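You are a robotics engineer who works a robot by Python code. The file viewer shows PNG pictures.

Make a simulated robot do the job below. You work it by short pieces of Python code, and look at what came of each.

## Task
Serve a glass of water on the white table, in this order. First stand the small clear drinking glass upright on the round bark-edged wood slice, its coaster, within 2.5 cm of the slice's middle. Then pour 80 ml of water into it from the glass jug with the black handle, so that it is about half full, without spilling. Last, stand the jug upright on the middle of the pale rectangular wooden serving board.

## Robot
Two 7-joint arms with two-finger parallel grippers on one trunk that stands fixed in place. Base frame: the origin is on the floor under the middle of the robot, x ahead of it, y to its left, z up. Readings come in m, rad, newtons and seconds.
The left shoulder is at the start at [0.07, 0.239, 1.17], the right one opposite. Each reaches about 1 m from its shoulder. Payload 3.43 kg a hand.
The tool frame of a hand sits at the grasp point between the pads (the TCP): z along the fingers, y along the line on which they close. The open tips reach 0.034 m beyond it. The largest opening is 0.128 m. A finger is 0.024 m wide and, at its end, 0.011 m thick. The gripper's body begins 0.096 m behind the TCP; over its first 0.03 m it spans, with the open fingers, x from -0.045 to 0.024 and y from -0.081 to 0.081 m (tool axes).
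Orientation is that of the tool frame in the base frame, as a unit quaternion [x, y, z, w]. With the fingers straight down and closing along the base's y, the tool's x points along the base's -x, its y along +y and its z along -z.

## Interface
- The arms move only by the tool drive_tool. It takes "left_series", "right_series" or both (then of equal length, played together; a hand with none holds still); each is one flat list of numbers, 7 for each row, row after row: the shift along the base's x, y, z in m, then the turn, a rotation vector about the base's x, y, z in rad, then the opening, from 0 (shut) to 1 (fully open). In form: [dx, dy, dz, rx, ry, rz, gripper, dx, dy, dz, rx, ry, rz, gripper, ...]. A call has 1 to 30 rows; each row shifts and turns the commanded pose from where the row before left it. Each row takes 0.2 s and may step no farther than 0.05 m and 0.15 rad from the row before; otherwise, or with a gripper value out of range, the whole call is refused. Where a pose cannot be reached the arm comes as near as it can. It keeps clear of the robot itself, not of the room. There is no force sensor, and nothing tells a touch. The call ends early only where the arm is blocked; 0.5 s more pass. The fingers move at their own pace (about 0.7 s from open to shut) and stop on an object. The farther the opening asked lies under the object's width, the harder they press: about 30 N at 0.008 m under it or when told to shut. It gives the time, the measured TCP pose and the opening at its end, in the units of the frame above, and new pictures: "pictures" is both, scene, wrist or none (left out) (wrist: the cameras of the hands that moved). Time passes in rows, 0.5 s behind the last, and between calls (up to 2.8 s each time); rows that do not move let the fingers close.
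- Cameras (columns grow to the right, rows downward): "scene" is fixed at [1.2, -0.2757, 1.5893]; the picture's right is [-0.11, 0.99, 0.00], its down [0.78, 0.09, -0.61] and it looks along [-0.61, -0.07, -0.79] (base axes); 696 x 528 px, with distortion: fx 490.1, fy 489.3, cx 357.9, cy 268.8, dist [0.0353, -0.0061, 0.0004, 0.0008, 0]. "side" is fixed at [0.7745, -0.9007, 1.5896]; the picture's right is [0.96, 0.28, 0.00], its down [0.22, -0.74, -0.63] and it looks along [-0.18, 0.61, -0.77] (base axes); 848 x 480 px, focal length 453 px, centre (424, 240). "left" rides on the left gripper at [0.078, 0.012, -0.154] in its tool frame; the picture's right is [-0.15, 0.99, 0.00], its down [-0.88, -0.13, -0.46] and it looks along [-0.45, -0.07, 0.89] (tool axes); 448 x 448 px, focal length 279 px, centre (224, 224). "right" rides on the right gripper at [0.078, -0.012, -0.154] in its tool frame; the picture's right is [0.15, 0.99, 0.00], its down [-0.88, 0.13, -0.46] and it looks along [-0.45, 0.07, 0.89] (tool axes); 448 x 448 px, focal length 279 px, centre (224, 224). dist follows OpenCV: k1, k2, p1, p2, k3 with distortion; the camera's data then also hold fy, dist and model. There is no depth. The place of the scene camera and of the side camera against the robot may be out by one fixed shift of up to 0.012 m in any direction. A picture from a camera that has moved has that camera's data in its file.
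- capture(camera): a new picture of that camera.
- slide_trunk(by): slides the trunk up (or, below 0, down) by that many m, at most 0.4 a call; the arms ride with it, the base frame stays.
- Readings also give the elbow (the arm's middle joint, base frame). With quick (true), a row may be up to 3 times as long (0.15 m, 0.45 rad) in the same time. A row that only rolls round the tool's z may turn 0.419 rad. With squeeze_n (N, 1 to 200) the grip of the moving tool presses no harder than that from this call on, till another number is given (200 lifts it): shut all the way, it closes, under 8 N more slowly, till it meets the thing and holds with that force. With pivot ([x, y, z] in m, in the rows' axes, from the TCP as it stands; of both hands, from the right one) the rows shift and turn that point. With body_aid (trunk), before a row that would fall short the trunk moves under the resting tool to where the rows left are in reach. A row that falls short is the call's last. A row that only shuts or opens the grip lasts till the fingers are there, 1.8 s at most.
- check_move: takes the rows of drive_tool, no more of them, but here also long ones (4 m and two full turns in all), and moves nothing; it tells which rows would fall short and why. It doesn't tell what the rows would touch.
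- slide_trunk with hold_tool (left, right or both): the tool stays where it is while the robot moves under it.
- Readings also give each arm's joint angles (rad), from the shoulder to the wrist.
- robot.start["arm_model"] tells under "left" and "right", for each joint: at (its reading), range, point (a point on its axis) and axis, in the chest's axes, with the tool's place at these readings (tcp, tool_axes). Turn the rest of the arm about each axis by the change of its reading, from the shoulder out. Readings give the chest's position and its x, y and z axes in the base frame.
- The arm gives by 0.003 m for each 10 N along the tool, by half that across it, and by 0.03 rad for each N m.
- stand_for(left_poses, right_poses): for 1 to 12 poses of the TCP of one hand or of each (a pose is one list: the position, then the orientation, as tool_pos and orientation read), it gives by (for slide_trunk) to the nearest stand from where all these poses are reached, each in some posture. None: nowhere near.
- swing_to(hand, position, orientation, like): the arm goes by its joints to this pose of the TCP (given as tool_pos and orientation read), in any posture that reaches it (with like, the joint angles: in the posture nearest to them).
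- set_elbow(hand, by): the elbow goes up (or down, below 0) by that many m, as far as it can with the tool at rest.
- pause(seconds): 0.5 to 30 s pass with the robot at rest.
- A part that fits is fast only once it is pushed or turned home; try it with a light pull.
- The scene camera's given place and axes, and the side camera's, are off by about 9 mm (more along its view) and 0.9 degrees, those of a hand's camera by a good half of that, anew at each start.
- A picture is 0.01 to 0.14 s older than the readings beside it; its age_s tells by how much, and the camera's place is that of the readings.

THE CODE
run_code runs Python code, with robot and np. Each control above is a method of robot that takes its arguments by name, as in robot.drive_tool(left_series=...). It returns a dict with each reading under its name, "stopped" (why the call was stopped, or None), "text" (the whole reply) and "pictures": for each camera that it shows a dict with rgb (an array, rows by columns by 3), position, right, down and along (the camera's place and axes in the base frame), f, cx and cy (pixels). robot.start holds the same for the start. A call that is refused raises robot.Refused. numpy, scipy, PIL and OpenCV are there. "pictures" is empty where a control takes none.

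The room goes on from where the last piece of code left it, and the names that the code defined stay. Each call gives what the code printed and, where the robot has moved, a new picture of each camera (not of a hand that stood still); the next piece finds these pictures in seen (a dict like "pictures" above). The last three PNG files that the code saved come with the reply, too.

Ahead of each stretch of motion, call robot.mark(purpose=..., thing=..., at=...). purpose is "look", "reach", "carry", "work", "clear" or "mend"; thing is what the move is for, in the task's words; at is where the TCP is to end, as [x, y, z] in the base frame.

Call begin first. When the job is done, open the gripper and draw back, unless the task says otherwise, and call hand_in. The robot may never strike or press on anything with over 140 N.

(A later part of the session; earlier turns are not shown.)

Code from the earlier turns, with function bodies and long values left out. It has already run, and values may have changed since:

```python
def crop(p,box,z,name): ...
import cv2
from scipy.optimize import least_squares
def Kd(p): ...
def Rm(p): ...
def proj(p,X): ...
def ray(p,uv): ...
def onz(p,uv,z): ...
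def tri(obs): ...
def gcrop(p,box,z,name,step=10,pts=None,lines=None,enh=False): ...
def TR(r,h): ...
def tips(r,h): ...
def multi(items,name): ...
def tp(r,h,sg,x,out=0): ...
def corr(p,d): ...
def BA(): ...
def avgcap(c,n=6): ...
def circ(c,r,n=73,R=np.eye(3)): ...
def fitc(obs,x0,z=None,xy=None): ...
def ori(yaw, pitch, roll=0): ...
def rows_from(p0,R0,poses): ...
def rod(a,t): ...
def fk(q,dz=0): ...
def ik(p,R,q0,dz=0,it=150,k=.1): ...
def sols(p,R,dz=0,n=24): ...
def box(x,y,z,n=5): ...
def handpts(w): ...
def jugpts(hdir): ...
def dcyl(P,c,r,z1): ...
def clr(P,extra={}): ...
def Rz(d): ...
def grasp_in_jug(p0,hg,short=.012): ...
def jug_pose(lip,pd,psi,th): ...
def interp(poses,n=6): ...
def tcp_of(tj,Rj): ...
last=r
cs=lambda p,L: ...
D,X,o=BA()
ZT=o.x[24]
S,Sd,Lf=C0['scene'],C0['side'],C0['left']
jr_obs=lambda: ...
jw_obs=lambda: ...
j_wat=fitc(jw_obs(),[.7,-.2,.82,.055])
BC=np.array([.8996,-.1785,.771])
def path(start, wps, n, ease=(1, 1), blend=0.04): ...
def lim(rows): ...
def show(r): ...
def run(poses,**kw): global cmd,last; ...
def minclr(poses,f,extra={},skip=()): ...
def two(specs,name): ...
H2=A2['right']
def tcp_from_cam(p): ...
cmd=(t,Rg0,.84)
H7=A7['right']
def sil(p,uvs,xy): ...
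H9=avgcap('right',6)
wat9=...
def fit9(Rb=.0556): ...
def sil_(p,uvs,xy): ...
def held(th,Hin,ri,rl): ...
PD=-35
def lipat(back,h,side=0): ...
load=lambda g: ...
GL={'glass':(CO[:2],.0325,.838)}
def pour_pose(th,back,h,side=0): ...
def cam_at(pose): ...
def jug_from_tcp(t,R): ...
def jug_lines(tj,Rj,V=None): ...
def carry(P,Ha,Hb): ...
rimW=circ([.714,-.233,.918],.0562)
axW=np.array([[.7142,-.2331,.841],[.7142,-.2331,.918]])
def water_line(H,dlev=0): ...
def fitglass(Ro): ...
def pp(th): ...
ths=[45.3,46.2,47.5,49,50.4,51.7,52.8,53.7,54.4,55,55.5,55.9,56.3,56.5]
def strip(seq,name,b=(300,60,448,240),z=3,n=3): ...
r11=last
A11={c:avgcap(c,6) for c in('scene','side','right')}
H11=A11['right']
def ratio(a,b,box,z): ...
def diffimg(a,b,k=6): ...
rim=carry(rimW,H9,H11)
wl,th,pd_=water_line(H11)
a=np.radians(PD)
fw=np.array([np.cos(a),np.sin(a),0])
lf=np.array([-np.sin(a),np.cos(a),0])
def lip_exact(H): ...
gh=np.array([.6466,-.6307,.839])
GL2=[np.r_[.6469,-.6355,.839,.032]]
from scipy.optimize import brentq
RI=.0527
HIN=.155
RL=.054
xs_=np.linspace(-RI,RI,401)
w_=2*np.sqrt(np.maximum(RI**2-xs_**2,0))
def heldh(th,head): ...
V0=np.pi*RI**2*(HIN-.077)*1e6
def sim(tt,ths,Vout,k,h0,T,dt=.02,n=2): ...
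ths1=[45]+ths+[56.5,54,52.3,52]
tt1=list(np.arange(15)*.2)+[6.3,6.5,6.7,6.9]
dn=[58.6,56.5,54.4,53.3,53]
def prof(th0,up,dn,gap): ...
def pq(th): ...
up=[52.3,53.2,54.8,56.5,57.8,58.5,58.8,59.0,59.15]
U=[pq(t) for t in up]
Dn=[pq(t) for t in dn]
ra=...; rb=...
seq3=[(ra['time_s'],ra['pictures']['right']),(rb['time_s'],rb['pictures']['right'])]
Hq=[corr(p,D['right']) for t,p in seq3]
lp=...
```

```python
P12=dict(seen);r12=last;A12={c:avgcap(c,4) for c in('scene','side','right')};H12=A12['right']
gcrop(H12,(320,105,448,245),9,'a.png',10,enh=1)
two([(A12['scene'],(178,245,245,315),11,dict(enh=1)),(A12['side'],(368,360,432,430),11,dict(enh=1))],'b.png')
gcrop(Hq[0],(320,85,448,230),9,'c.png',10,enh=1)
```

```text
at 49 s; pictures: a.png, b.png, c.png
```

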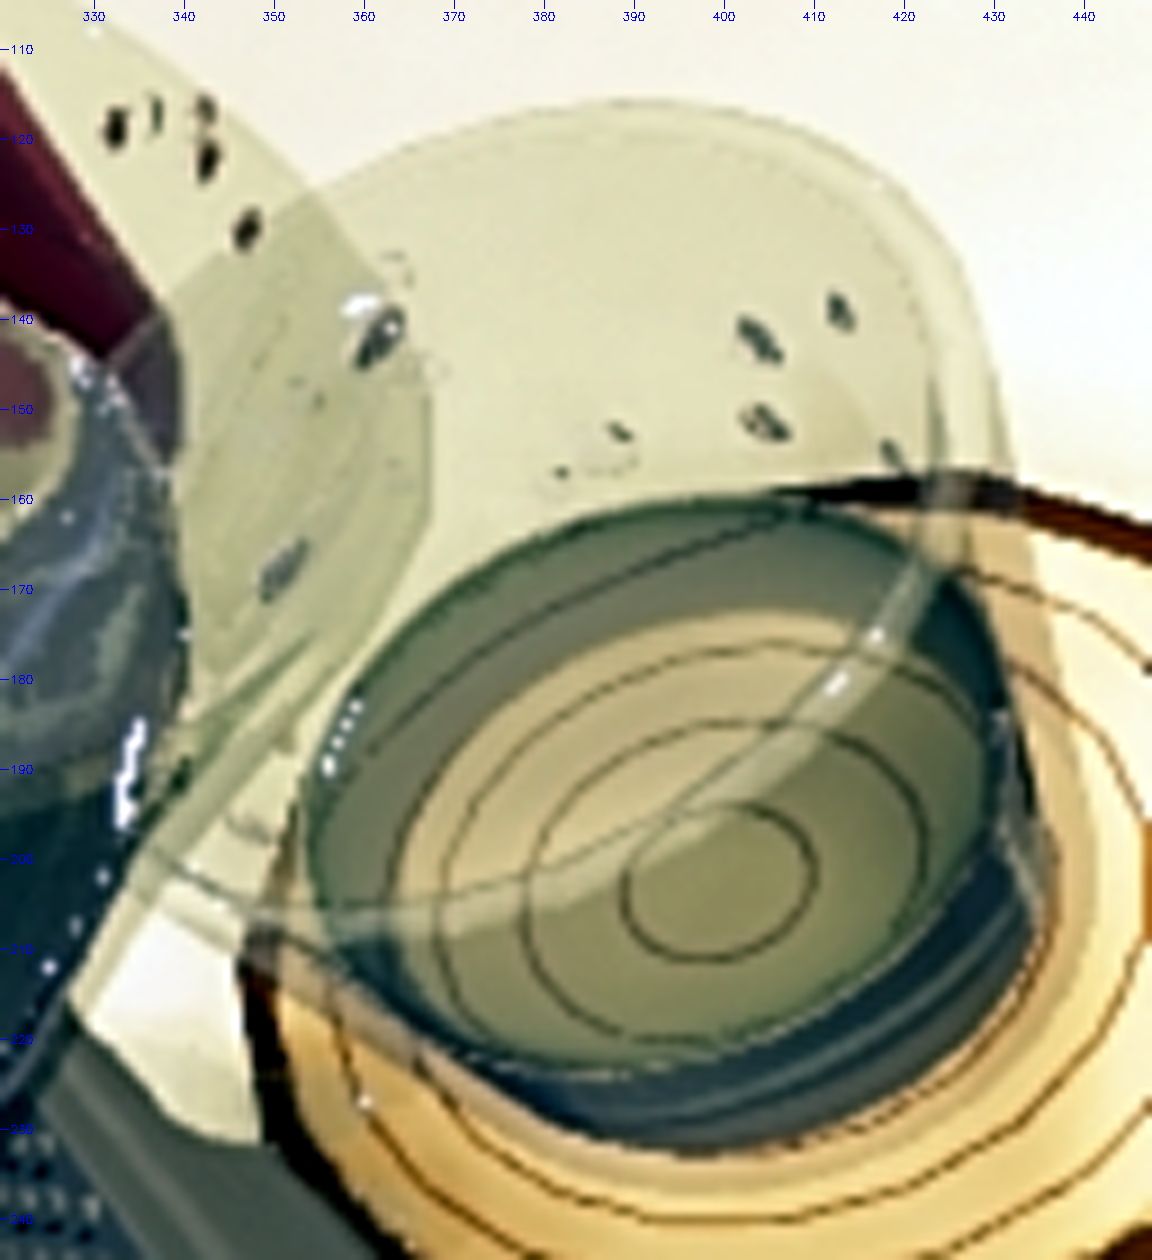

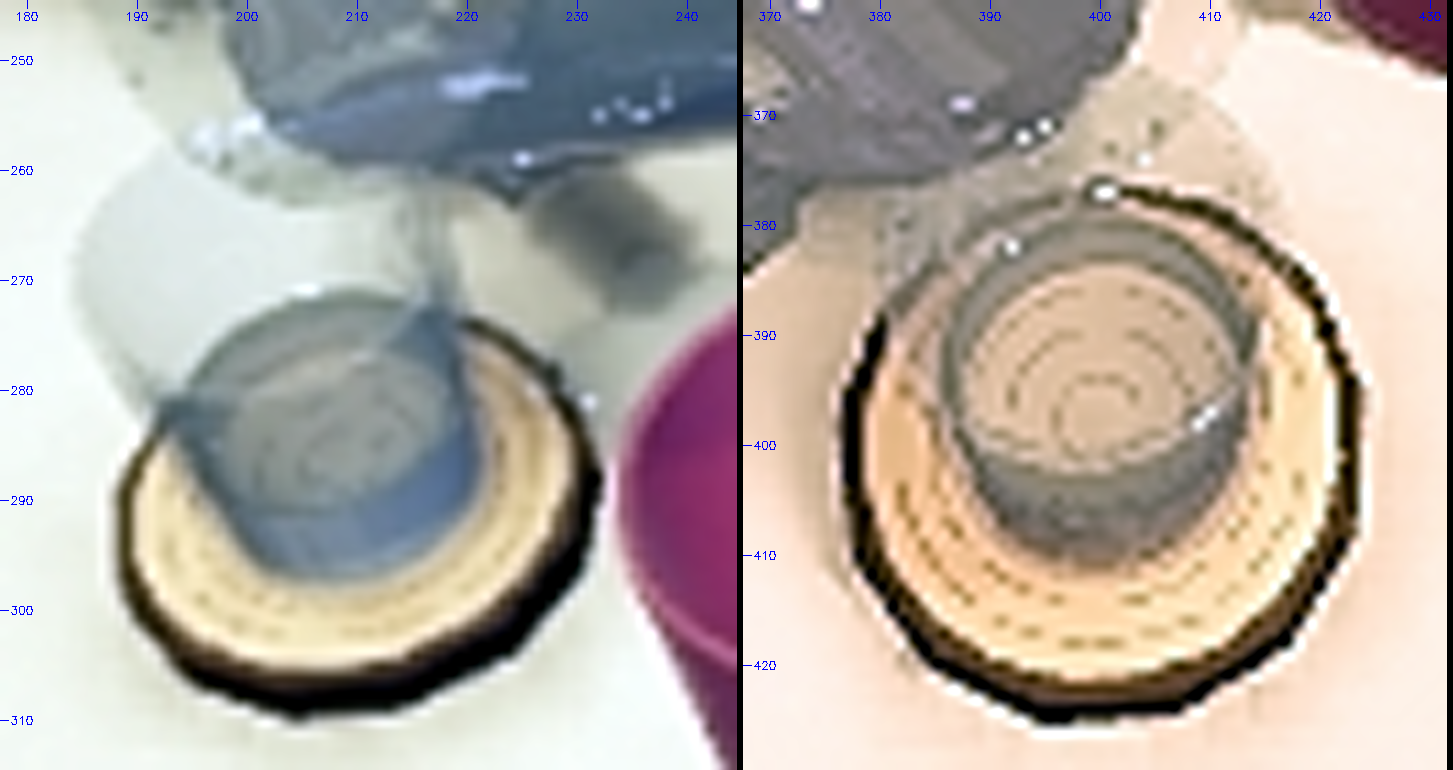

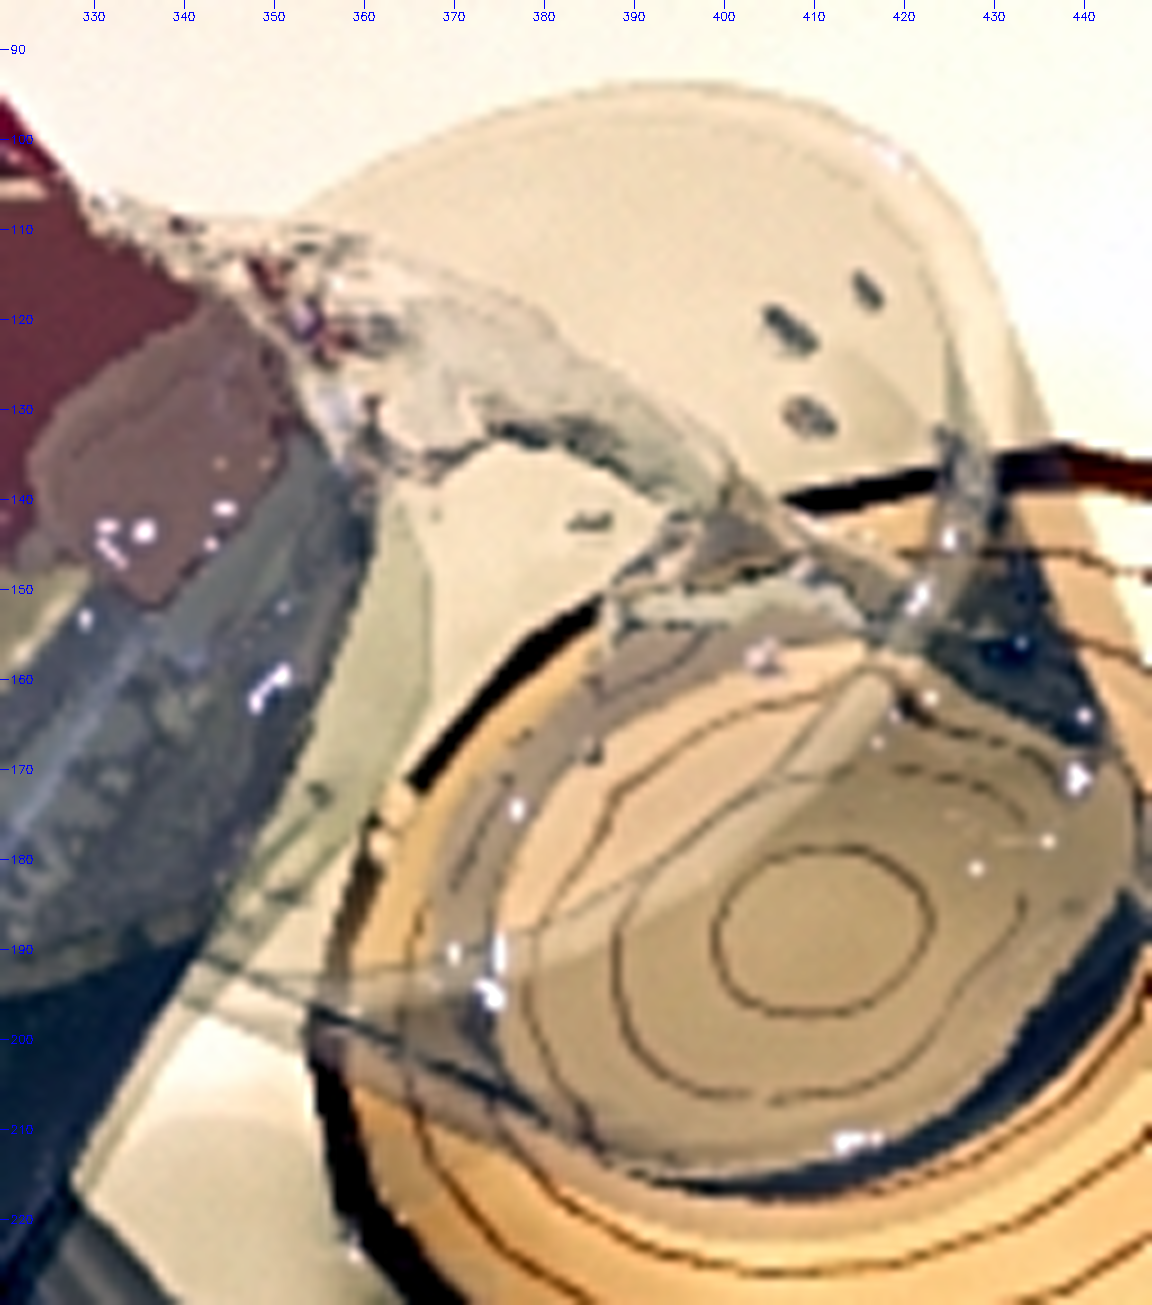

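```python
def fitlevel(H,ro,ws,wb,ri=None,Ro=.0319,zr=None):
    def res(x):
        cx,cy,z,zw,rw,zb,rb=x;f=lambda uv,z,rr:list(np.linalg.norm(onz(H,uv,z)[:,:2]-[cx,cy],axis=1)-rr)
        return np.r_[np.array(f(ro,z,Ro)+f(ws,zw,rw)+f(wb,zb,rb))*1e3,(rb-.0235)*1e3]
    o=least_squares(res,[.647,-.631,.839,.79,.026,.773,.0235]);cx,cy,z,zw,rw,zb,rb=o.x
    d=zw-zb;V=np.pi/3*d*(rb*rb+rb*rw+rw*rw)*1e6
    print('rim',o.x[:3],'below rim %.4f'%(z-zw),'rw %.4f rb %.4f depth %.4f inner H %.4f V %.1f'%(rw,rb,d,z-zb,V),'rms',np.sqrt((o.fun**2).mean()).round(2))
    if ri:print('  inner rim',np.linalg.norm(onz(H,ri,z)[:,:2]-[cx,cy],axis=1))
    return o.x
ro12=[(338,138.5),(346,131.5),(356,125),(370,119),(382,116.2),(392,115.4),(404,117),(416,122.5),(425,132),(429,145),(336,204),(346,207.6),(360,209),(375,207),(390,201),(405,190.5),(418,177)]
ri12=[(390,119.5),(405,121.7),(418,132),(423.8,150),(337,199.5),(347,203.8),(360,205.4),(375,203.2),(390,197),(404,186.5),(416,174)]
ws12=[(353,197),(355,187),(361,177),(371,168),(385,161.6),(400,159.6),(413,161.6),(424,168),(430,177),(431.7,187),(428,200),(418,211),(405,219.3),(388,224),(374,222.5),(360,213.5)]
wb12=[(384,230.5),(397,233),(410,231),(422,224.5),(432,214),(436.3,205)]
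x12=fitlevel(H12,ro12,ws12,wb12,ri12)
print(fitc([(A12['scene'],[(193.8,281),(198,274.5),(208,271),(216,272.3),(204,291.7),(212,290),(219,283)]),(A12['side'],[(385.3,392),(389,383),(400,378.7),(410,382.5),(414.3,390)])],[.647,-.6355,.79,.026],xy=[.6469,-.6355]))
T1=(ra['time_s'],rb['time_s']);print(T1,'gap',T1[1]-T1[0]-1.5+.5)
for k,h0 in((.77,.5),(1.1,.8),(.9,.6),(.5,.2)):
    L=sim(*prof(52,up,dn,.7),6,k,h0,6);print(k,h0,'at picture',np.interp(2.25,L[:,0],L[:,4]).round(1),'total',L[-1,4].round(1),'maxQ',L[:,3].max().round(1))
```

```text
rim [ 0.646  -0.6308  0.8411] below rim 0.0434 rw 0.0253 rb 0.0235 depth 0.0251 inner H 0.0686 V 47.0 rms 0.24
  inner rim [0.0293 0.0297 0.0292 0.0292 0.0292 0.0295 0.0298 0.0299 0.0298 0.0293 0.0296]
[ 0.6469 -0.6355  0.7973  0.026 ] rms mm 0.62
[ 0.6469 -0.6355  0.7973  0.026 ]
(46.7, 48.4) gap 0.6999999999999957
0.77 0.5 at picture 21.7 total 32.7 maxQ 18.0
1.1 0.8 at picture 24.7 total 36.6 maxQ 21.2
0.9 0.6 at picture 23.2 total 34.7 maxQ 19.5
0.5 0.2 at picture 18.2 total 27.6 maxQ 14.2
at 49 s; pictures: none, as the robot has not moved
```

```python
dn2=[60.0,57.9,55.6,54.0,53.2,53]
def up2(n,top=59.9):
    return [53.5,54.6,56.2,57.9,59.2,top]+[top+.3+.15*i for i in range(n)]
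for h0,Vs in((0,7),(.5,6),(.8,6),(.5,8)):
    k=brentq(lambda k:sim(*prof(52,up,dn,.7),Vs,k,h0,5.5,dt=.04)[-1,4]-46,.3,5)
    o=[]
    for n in(3,4,5,6):
        u2=up2(n);L=sim(list(np.arange(len(u2)+len(dn2)+1)*.2),[53]+u2+dn2,46,k,h0,5.5,dt=.04);o.append((n,float(L[-1,4].round(1)),float(L[:,3].max().round(1))))
    print(h0,Vs,round(k,2),o, 'first maxQ',sim(*prof(52,up,dn,.7),Vs,k,h0,5.5,dt=.04)[:,3].max().round(1))
```

```text
0 7 1.13 [(3, 71.4, 25.9), (4, 75.7, 25.9), (5, 80.1, 25.9), (6, 84.3, 25.9)] first maxQ 26.6
0.5 6 1.47 [(3, 71.7, 27.1), (4, 76.1, 27.1), (5, 80.5, 27.1), (6, 84.8, 27.1)] first maxQ 28.5
0.8 6 1.75 [(3, 71.7, 27.9), (4, 76.2, 27.9), (5, 80.6, 27.9), (6, 84.9, 27.9)] first maxQ 29.2
0.5 8 1.44 [(3, 71.2, 26.6), (4, 75.6, 26.6), (5, 80.0, 26.6), (6, 84.3, 26.6)] first maxQ 26.9
at 49 s; pictures: none, as the robot has not moved
```

```python
def pq2(th):
    h=np.interp(th,[52,53,55,57,58.4,60.4,62],[.044,.039,.033,.0298,.028,.0248,.024]);b=np.interp(th,[52,54,58.4,60],[0,-.004,-.004,0.001]);return pour_pose(th,b,h,.0035)
u2=up2(5);ps=[pq2(t) for t in u2+dn2]
print(u2,minclr(ps,load,GL),lim(rows_from(cmd[0],cmd[1],ps)))
ck=robot.check_move(right_series=rows_from(cmd[0],cmd[1],ps))['text'];print(ck)
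if ck.startswith('every'):
    r=run(ps)
```

```text
[53.5, 54.6, 56.2, 57.9, 59.2, 59.9, 60.199999999999996, 60.349999999999994, 60.49999999999999, 60.65, 60.8] {'glass': 0.006, 'table': 0.014, 'red': 0.028, 'tube2': 0.049} (np.float64(0.0044), np.float64(0.04))
every row is in reach
t 52.9 stopped None tcp [ 0.5729 -0.5927  0.883 ] cmd-meas [-0.0012 -0.0022  0.0013] [-0.2  -0.4   0.27] w 0.1103 q [0.942, 1.333, -1.281, 1.033, -0.305, 1.307, -0.84]
at 53 s; pictures: scene, side
```

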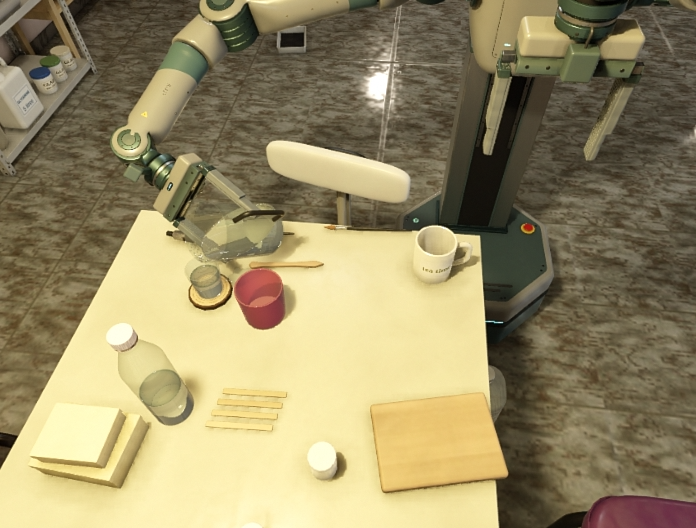

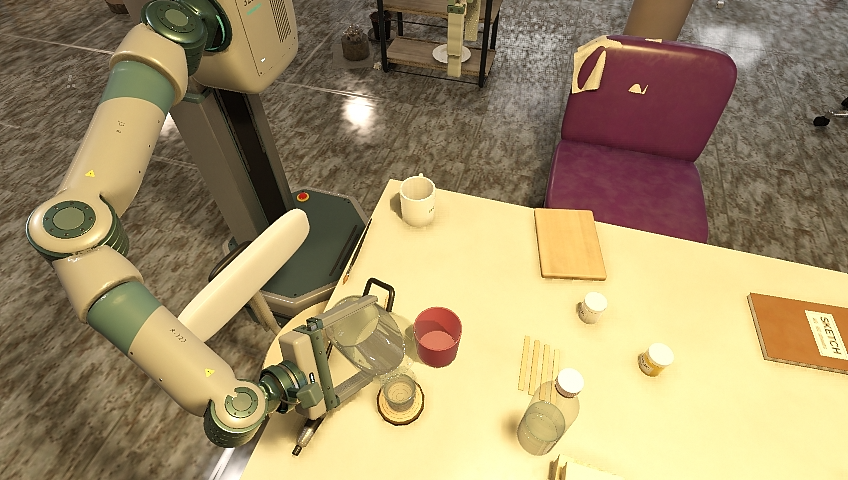

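```python
r13=last;A13={c:avgcap(c,4) for c in('scene','side','right')};H13=A13['right']
gcrop(H13,(320,105,448,245),9,'a.png',10,enh=1)
two([(A13['scene'],(178,245,245,315),11,dict(enh=1)),(A13['side'],(368,360,432,430),11,dict(enh=1))],'b.png')
two([(diffimg(A13['scene'],A12['scene']),(165,235,265,325),7,{}),(diffimg(A13['side'],A12['side']),(350,345,450,440),7,{})],'c.png')
```

```text
at 54 s; pictures: a.png, b.png, c.png
```

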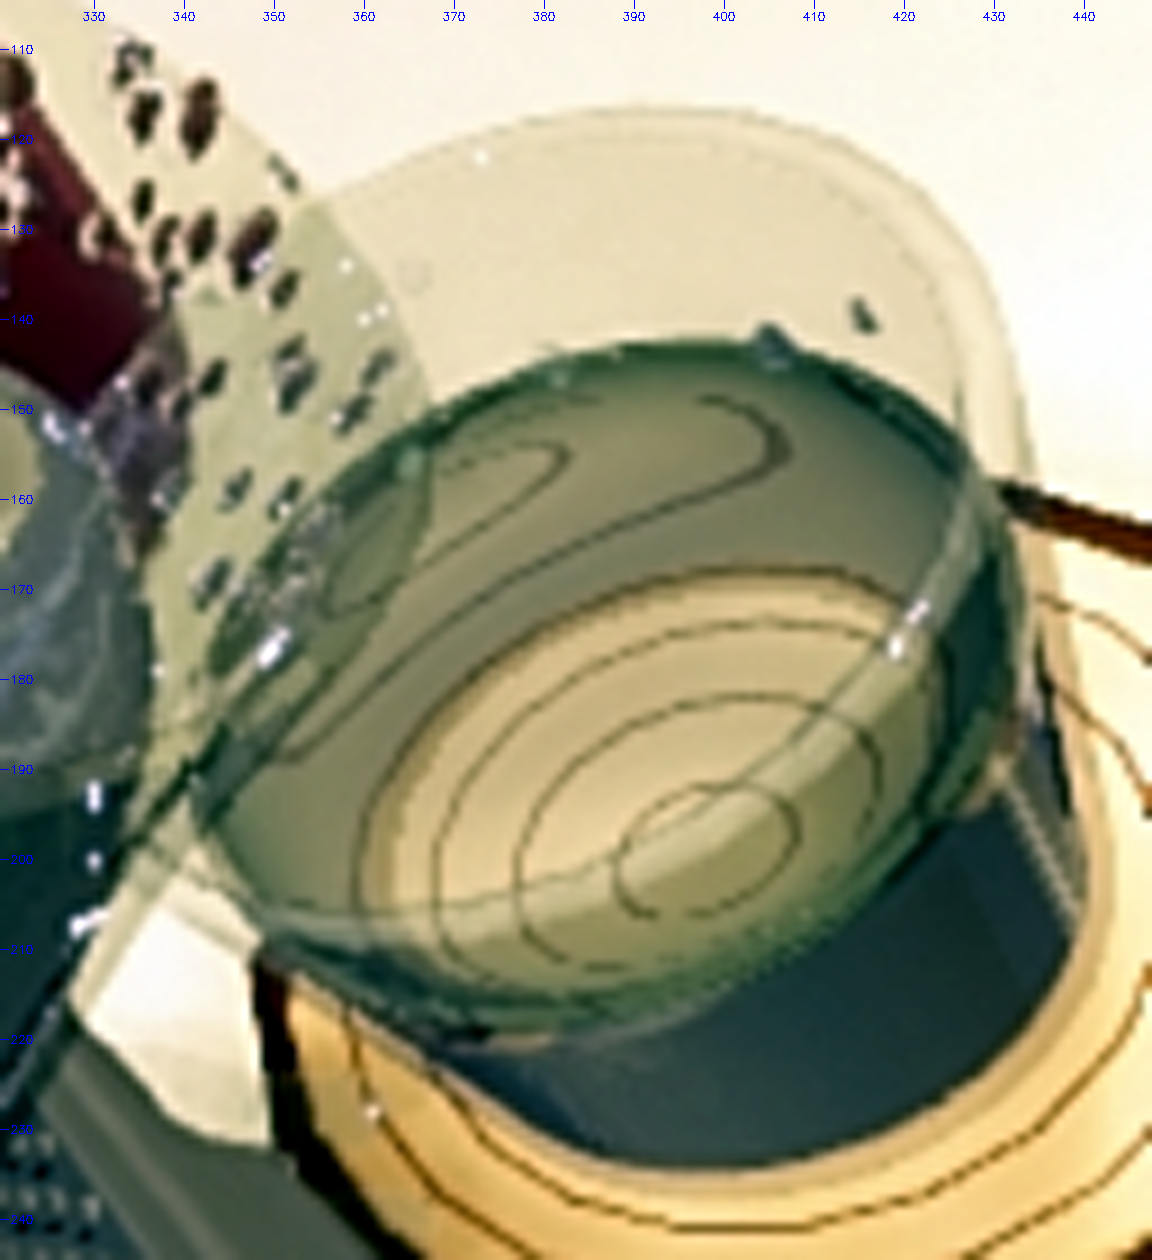

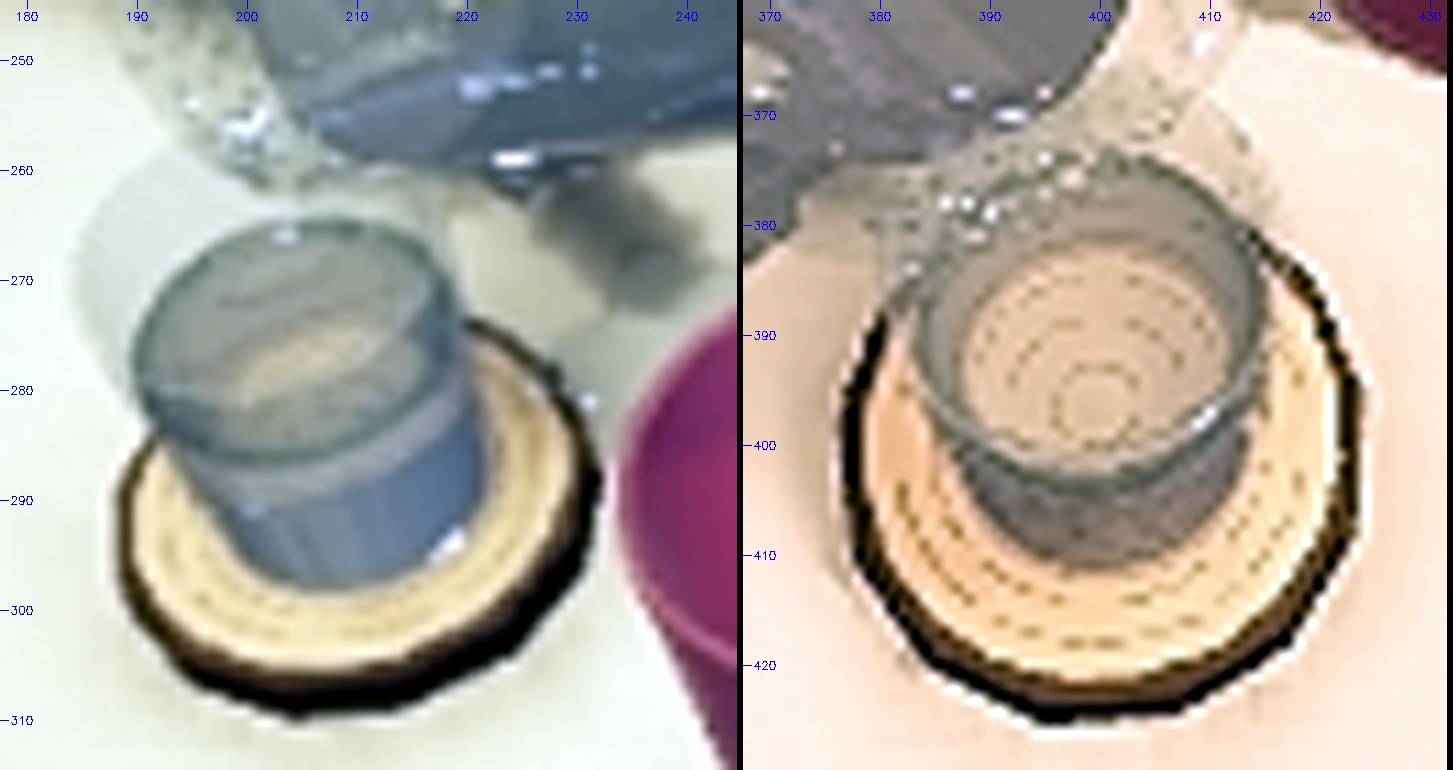

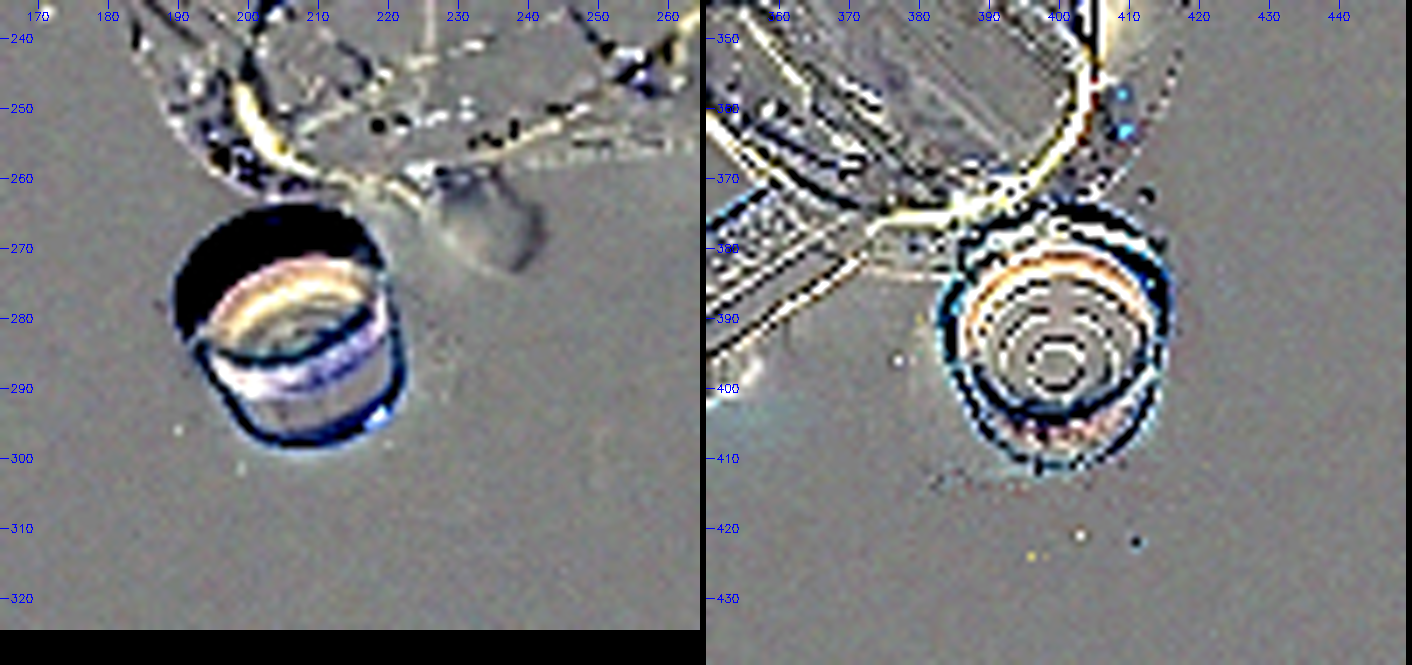

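```python
ro13=[(347,132),(357,125.5),(371,119.5),(383,116.6),(394,115.9),(406,117.6),(418,123),(427,132.5),(431,145),(348,208.3),(362,209.6),(377,207.6),(392,201.6),(407,191),(420,177.5)]
ws13=[(340.7,192),(343,177),(351,163),(365,151.3),(380,144.3),(398,141.7),(413,144.6),(425,152),(432,163),(433.3,175),(429,190),(418,203),(405,212.3),(390,218.2),(374,220),(358,216),(346,206)]
wb13=[(384,231.3),(399,234.7),(412,232.8),(425,226),(435,216),(440,206)]
x13=fitlevel(H13,ro13,ws13,wb13)
wf=fitc([(A13['scene'],[(189.8,277),(194,268.5),(206,264),(215,266.3),(219.5,273),(201,287),(210,285),(217,279.5)]),(A13['side'],[(382.8,389),(387,378.5),(400,373.3),(411,378),(415.6,387),(399,404.7)])],[.647,-.6355,.81,.027],xy=[.6469,-.6355])
def Vg(d,rb=.0235,rt=.0296,Hi=.067):
    r_=rb+(rt-rb)*d/Hi;return np.pi/3*d*(rb*rb+rb*r_+r_*r_)*1e6
print('cap',Vg(.067))
for br in(x13[2]-x13[3],.839-wf[2]): print('below rim',br,'V (edge)',Vg(.067-br),'V (less 1.5 mm meniscus)',Vg(.067-br-.0015))
```

```text
rim [ 0.6458 -0.6305  0.8407] below rim 0.0251 rw 0.0287 rb 0.0237 depth 0.0459 inner H 0.0711 V 99.5 rms 0.32
[ 0.6469 -0.6355  0.8164  0.0283] rms mm 0.79
cap 149.0252907380447
below rim 0.02512282660221965 V (edge) 85.07971655854944 V (less 1.5 mm meniscus) 81.5819002951541
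below rim 0.022570846111128917 V (edge) 91.11149882048402 V (less 1.5 mm meniscus) 87.55376847459108
at 54 s; pictures: none, as the robot has not moved
```

```python
YB=40
pB,RB=tcp_of(BC,Rz(YB));print(pB)
wa=pour_pose(44,.008,.068,.003);wb_=pour_pose(24,.03,.135)
wc=(np.array([.585,-.52,.975]),pour_pose(3,.04,.175)[1],0.)
wd=(np.array([.70,-.39,.975]),RB,0.)
we=(pB+[-.015,-.015,.07],RB,0.);wf_=(pB+[0,0,.025],RB,0.)
ps=path(cmd,[wa,wb_,wc,wd,we,wf_],30,blend=.035)
print(lim(rows_from(cmd[0],cmd[1],ps)),minclr(ps,load,GL),minclr(ps[4:],load,GL))
ck=robot.check_move(right_series=rows_from(cmd[0],cmd[1],ps))['text'];print(ck)
q=np.array(last['right_joint angles']);Q=[]
for p,R,g in ps:
    q,e=ik(p,R,q,it=20,k=0.02);Q.append(q)
print(np.abs(np.diff(Q,axis=0)).max(0),Q[-1])
```

```text
[ 0.8913 -0.1885  0.8651]
(np.float64(0.0312), np.float64(0.12)) {'glass': 0.008, 'table': 0.016, 'red': 0.024, 'tube2': 0.057} {'glass': 0.02, 'red': 0.024, 'table': 0.03, 'tube1': 0.085}
every row is in reach
[0.062  0.0678 0.0564 0.0928 0.1192 0.1206 0.111 ] [ 1.1826  0.608  -1.3735  1.1032 -1.0197  0.2726 -0.8761]
at 54 s; pictures: scene, side
```

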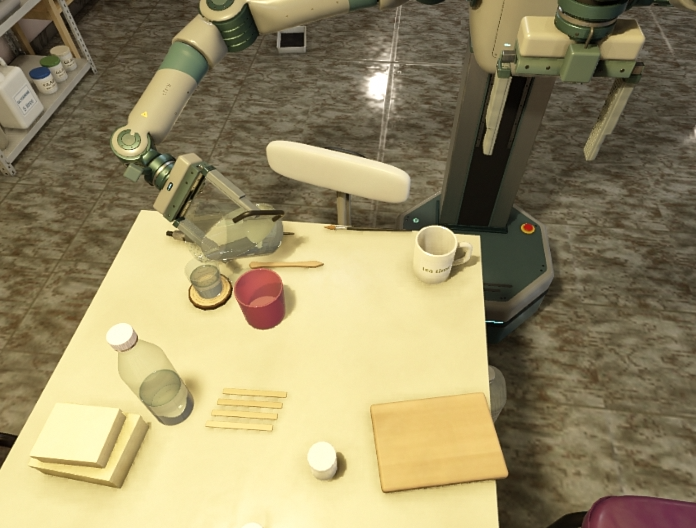

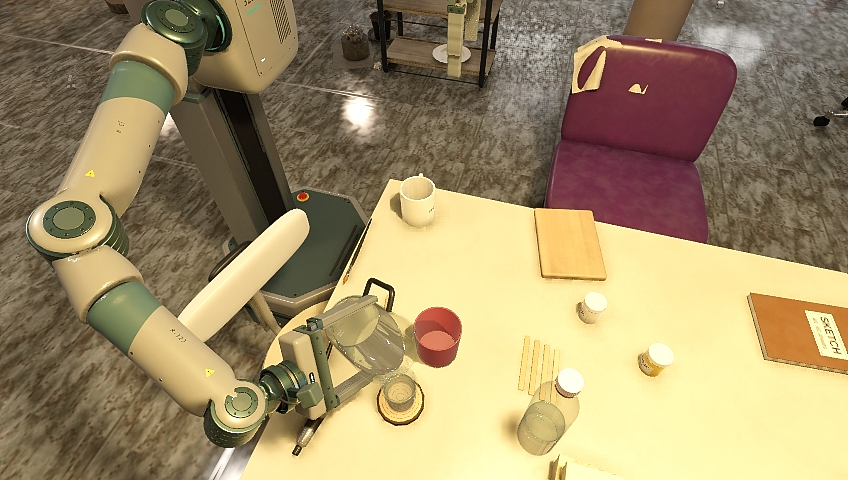

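```python
robot.mark(purpose='carry',thing='glass jug, to the middle of the serving board',at=[float(v) for v in pB])
r=run(ps)
```

```text
t 60.8 stopped None tcp [ 0.8914 -0.1866  0.8901] cmd-meas [-0.0001 -0.0019  0.    ] [-0.23 -0.1  -0.  ] w 0.1103 q [1.216, 0.625, -1.438, 1.143, -1.002, 0.23, -0.846]
at 61 s; pictures: scene, right, side
```

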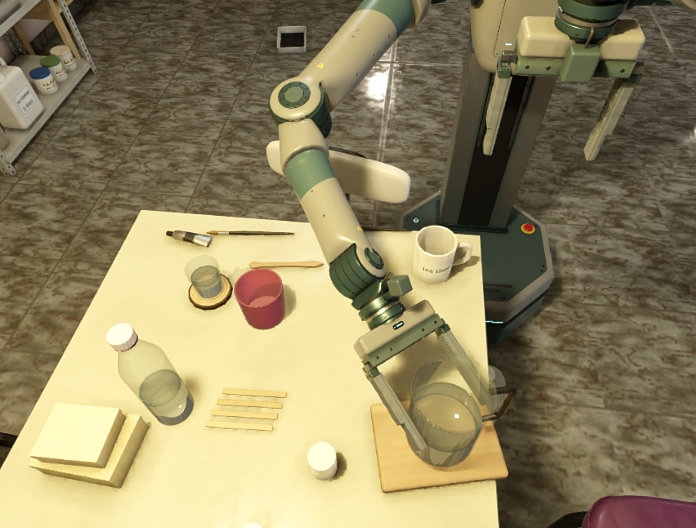

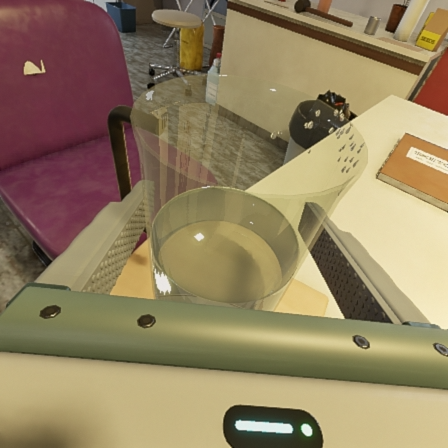

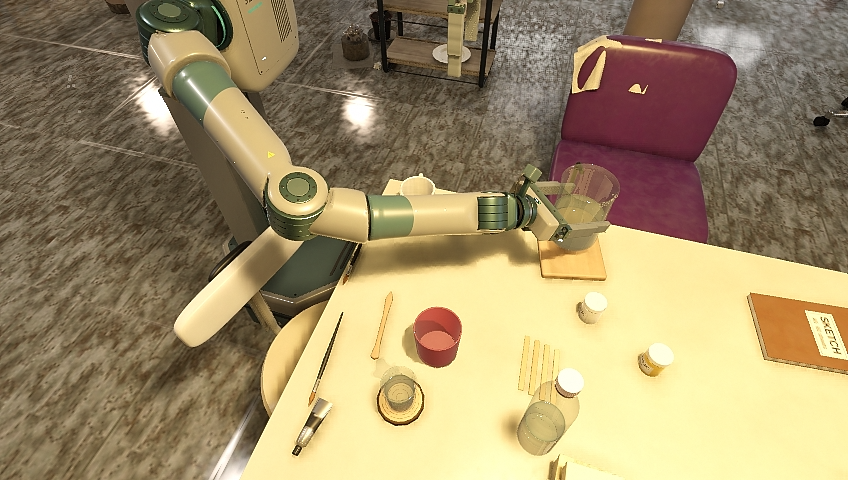

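```python
r14=last;A14={c:avgcap(c,4) for c in('scene','side','right')};H14=A14['right']
gcrop(H14,(135,170,320,315),7,'a.png',10,enh=1)
tj,Rj=jug_from_tcp(*TR(r14,'right'));print(tj,Rj[:,2])
Bq=np.array([X[k] for k in('B1','B2','B3','B4','B1')]);print(Bq)
two([(A14[c],b,5,dict(lines=[proj(A14[c],l) for l in jug_lines(tj,Rj)+[Bq]],pts=proj(A14[c],[BC]))) for c,b in(('scene',(360,340,520,500)),('side',(520,150,630,290)))],'b.png')
two([(A14['scene'],(175,240,265,315),8,dict(enh=8)),(A14['side'],(355,340,435,430),8,dict(enh=8))],'c.png')
```

```text
[ 0.8995 -0.1762  0.796 ] [ 0.0017 -0.004   1.    ]
[[ 0.8555 -0.2913  0.7705]
 [ 0.8084 -0.0972  0.7717]
 [ 0.945  -0.0666  0.774 ]
 [ 0.9895 -0.2589  0.7718]
 [ 0.8555 -0.2913  0.7705]]
at 61 s; pictures: a.png, b.png, c.png
```

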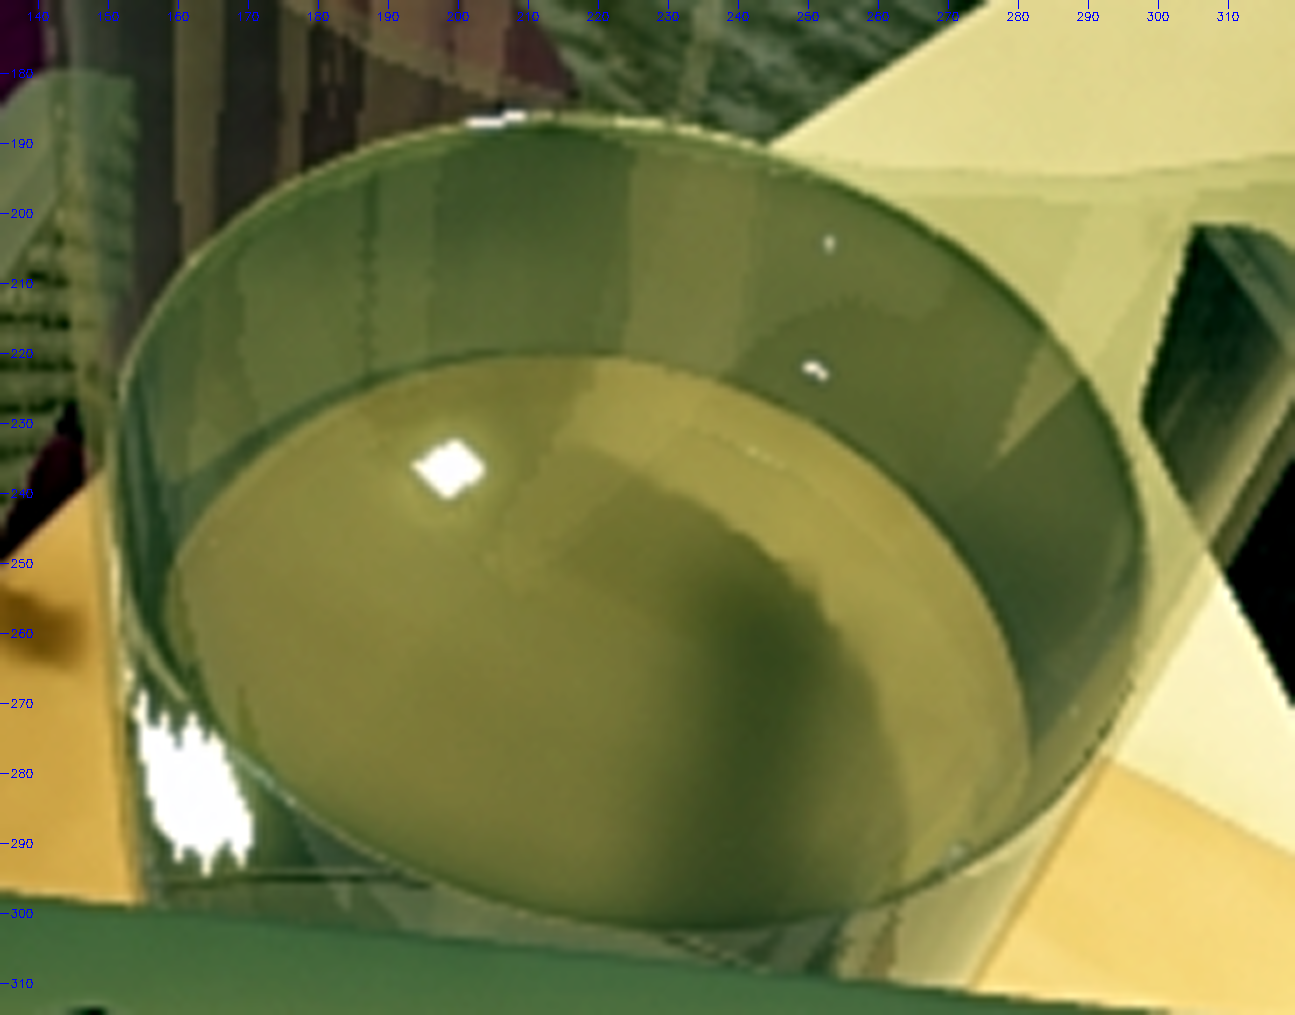

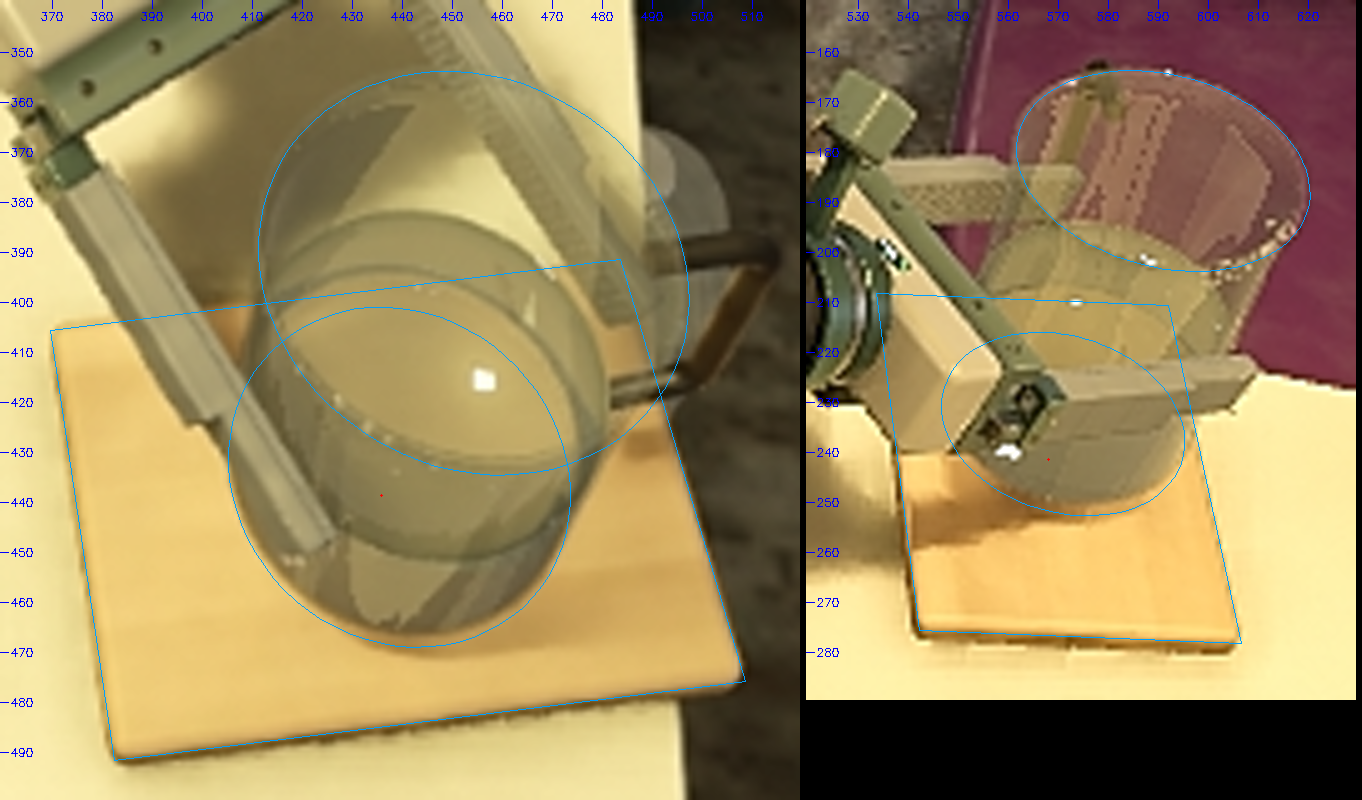

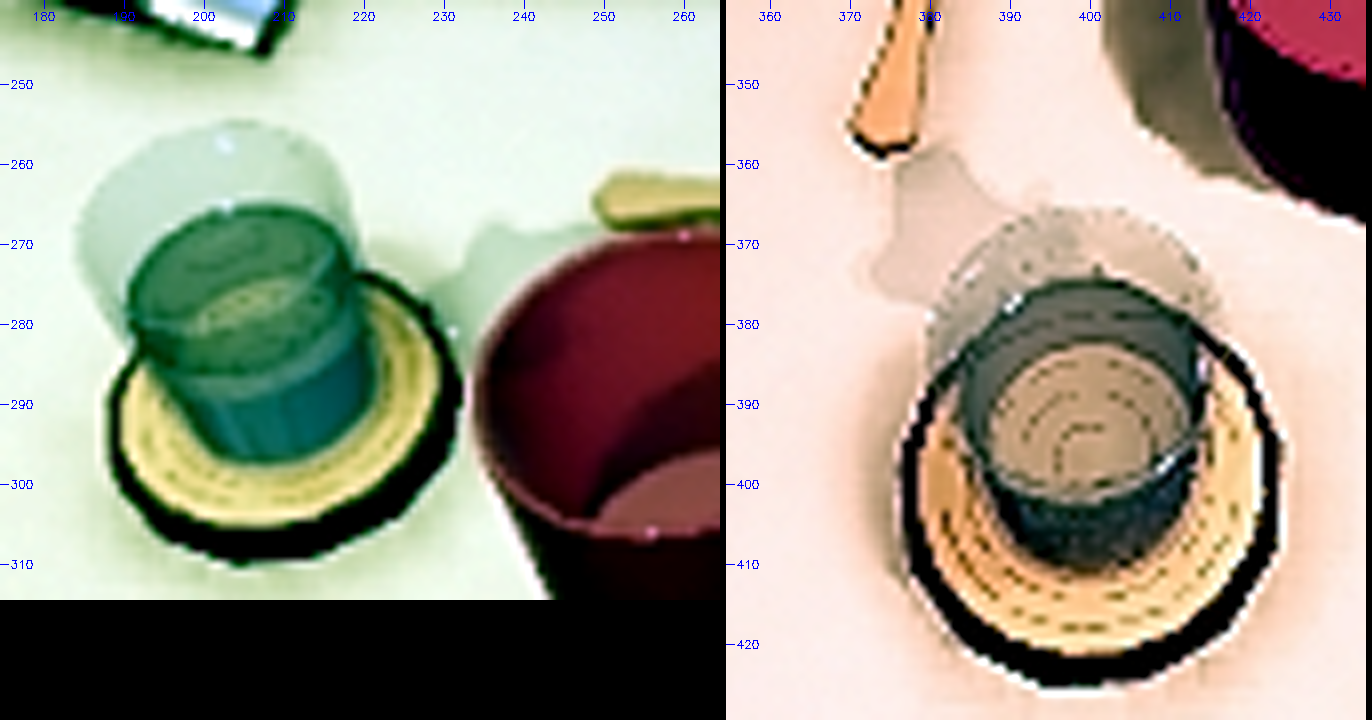

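```python
wat14=[(150.8,232),(152.5,220),(160,207),(175,195.3),(195,188),(215,185.8),(235,187.4),(255,193.5),(275,205.5),(288,220),(296,236),(298.3,251),(294.5,269),(285,283.5),(272,293.5),(252,300.8),(233,302.6),(213,300.6),(193,294),(175,283.5),(158,265)]
w0=fitc([(H9,wat9)],j_wat,z=.841)
w1=fitc([(H9,wat14)],w0,xy=w0[:2])
def fitr(uv,rr):
    o=least_squares(lambda x:(np.linalg.norm(onz(H9,uv,x[2])[:,:2]-x[:2],axis=1)-rr)*1e3,w0[:3]);return o.x
w1b=fitr(wat14,w0[3]);print(w1b)
for dz in(.841-w1[2],.841-w1b[2]):print('drop',dz,'ml',[round(np.pi*r_**2*dz*1e6,1) for r_ in(.052,.0527)])
wf=fitc([(A14['scene'],[(190.3,278),(194.5,269.7),(206,265),(214.5,267),(218.7,273.5),(201,286.7),(210,284.7),(216.5,279.5)]),(A14['side'],[(383.3,389),(387.5,379.3),(400,374),(410.5,378.7),(415,387)])],[.647,-.6355,.81,.027],xy=[.6469,-.6355])
print(Vg(.067-(.839-wf[2])),Vg(.067-(.839-wf[2])-.0015))
pl=onz(A14['side'],[(381,357.5),(375.5,362),(375,370),(372,375),(380,378),(384,384),(398,376),(399,369),(388,367)],ZT)[:,:2]
print('patch cm2',cv2.contourArea((pl*100).astype(np.float32)),pl.min(0),pl.max(0))
two([(H9,(100,90,200,200),6,{}),(H14,(100,90,200,200),6,{})],'a.png')
print(tri([(S,(370,405)),(H2,(128,28)),(H7,(314,213.5))]) if False else '')
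gcrop(H2,(50,0,170,50),9,'b.png',10,lines=[proj(H2,np.array([[*X['B2'][:2],z],[*X['B1'][:2],z],[*X['B4'][:2],z]])) for z in(.759,.771)])
```

```text
[ 0.7144 -0.2333  0.841   0.0525] rms mm 0.27
[ 0.7144 -0.2333  0.833   0.0524] rms mm 0.42
[ 0.7142 -0.2331  0.833 ]
drop 0.008018511607795209 ml [np.float64(68.1), np.float64(70.0)]
drop 0.008044044169410403 ml [np.float64(68.3), np.float64(70.2)]
[ 0.6469 -0.6355  0.8152  0.0271] rms mm 0.64
88.13251919411078 84.60431597838569
patch cm2 13.812756038474618 [ 0.5761 -0.6146] [ 0.6269 -0.5668]
at 61 s; pictures: a.png, b.png
```

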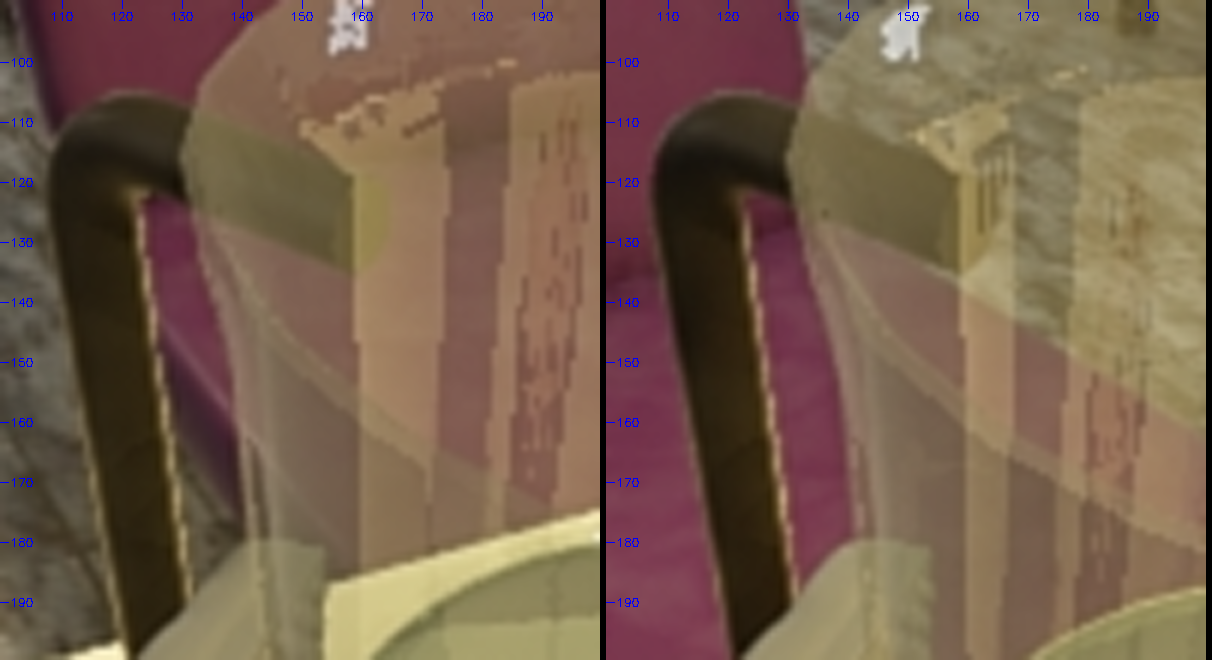

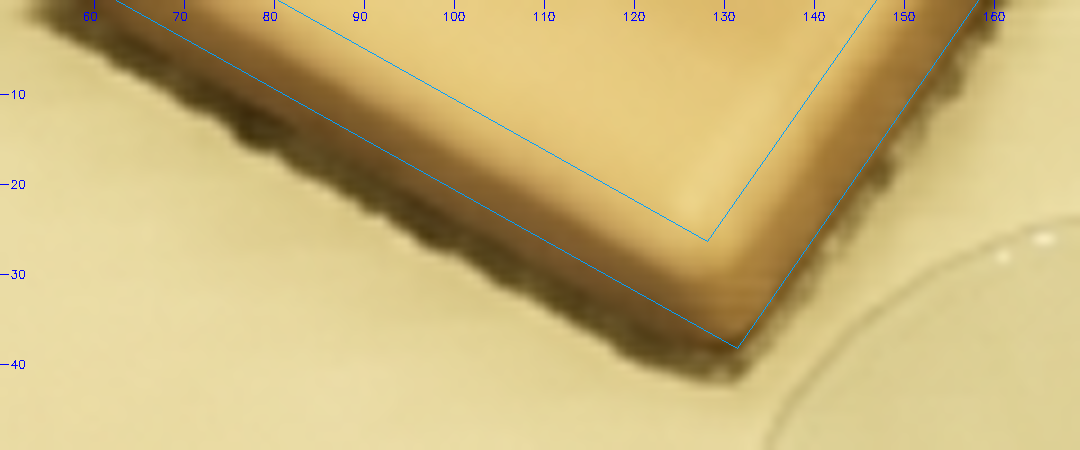

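```python
A15={c:avgcap(c,3) for c in('scene','side','right')};H15=A15['right']
print(np.abs(H15['rgb'].astype(int)-H14['rgb'])[170:315,135:320].mean())
def wlv(H,ml):
    ax=carry(axW,H9,H);u=(ax[1]-ax[0])/np.linalg.norm(ax[1]-ax[0]);return water_line(H,-ml*1e-6/(np.pi*.0527**2)*u[2])[0]
print([round(water_line(H)[1],2) for H in(H11,H12,H13)])
two([(H,(235,115,355,235),5,dict(enh=1,lines=[proj(H,wlv(H,m)) for m in(ml,)])) for H,ml in((H11,7),(H12,46),(H13,83))],'a.png')
two([(H,(235,115,355,235),5,dict(enh=1)) for H,ml in((H11,7),(H12,46),(H13,83))],'b.png')
two([(H,(140,170,310,310),5,dict(enh=1,lines=[proj(H9,circ([w0[0],w0[1],z],w0[3]))])) for H,z in((H9,.841),(H15,.841-.0094))],'c.png')
```

```text
7.718073936004971
[np.float64(52.16), np.float64(53.18), np.float64(53.17)]
at 61 s; pictures: a.png, b.png, c.png
```

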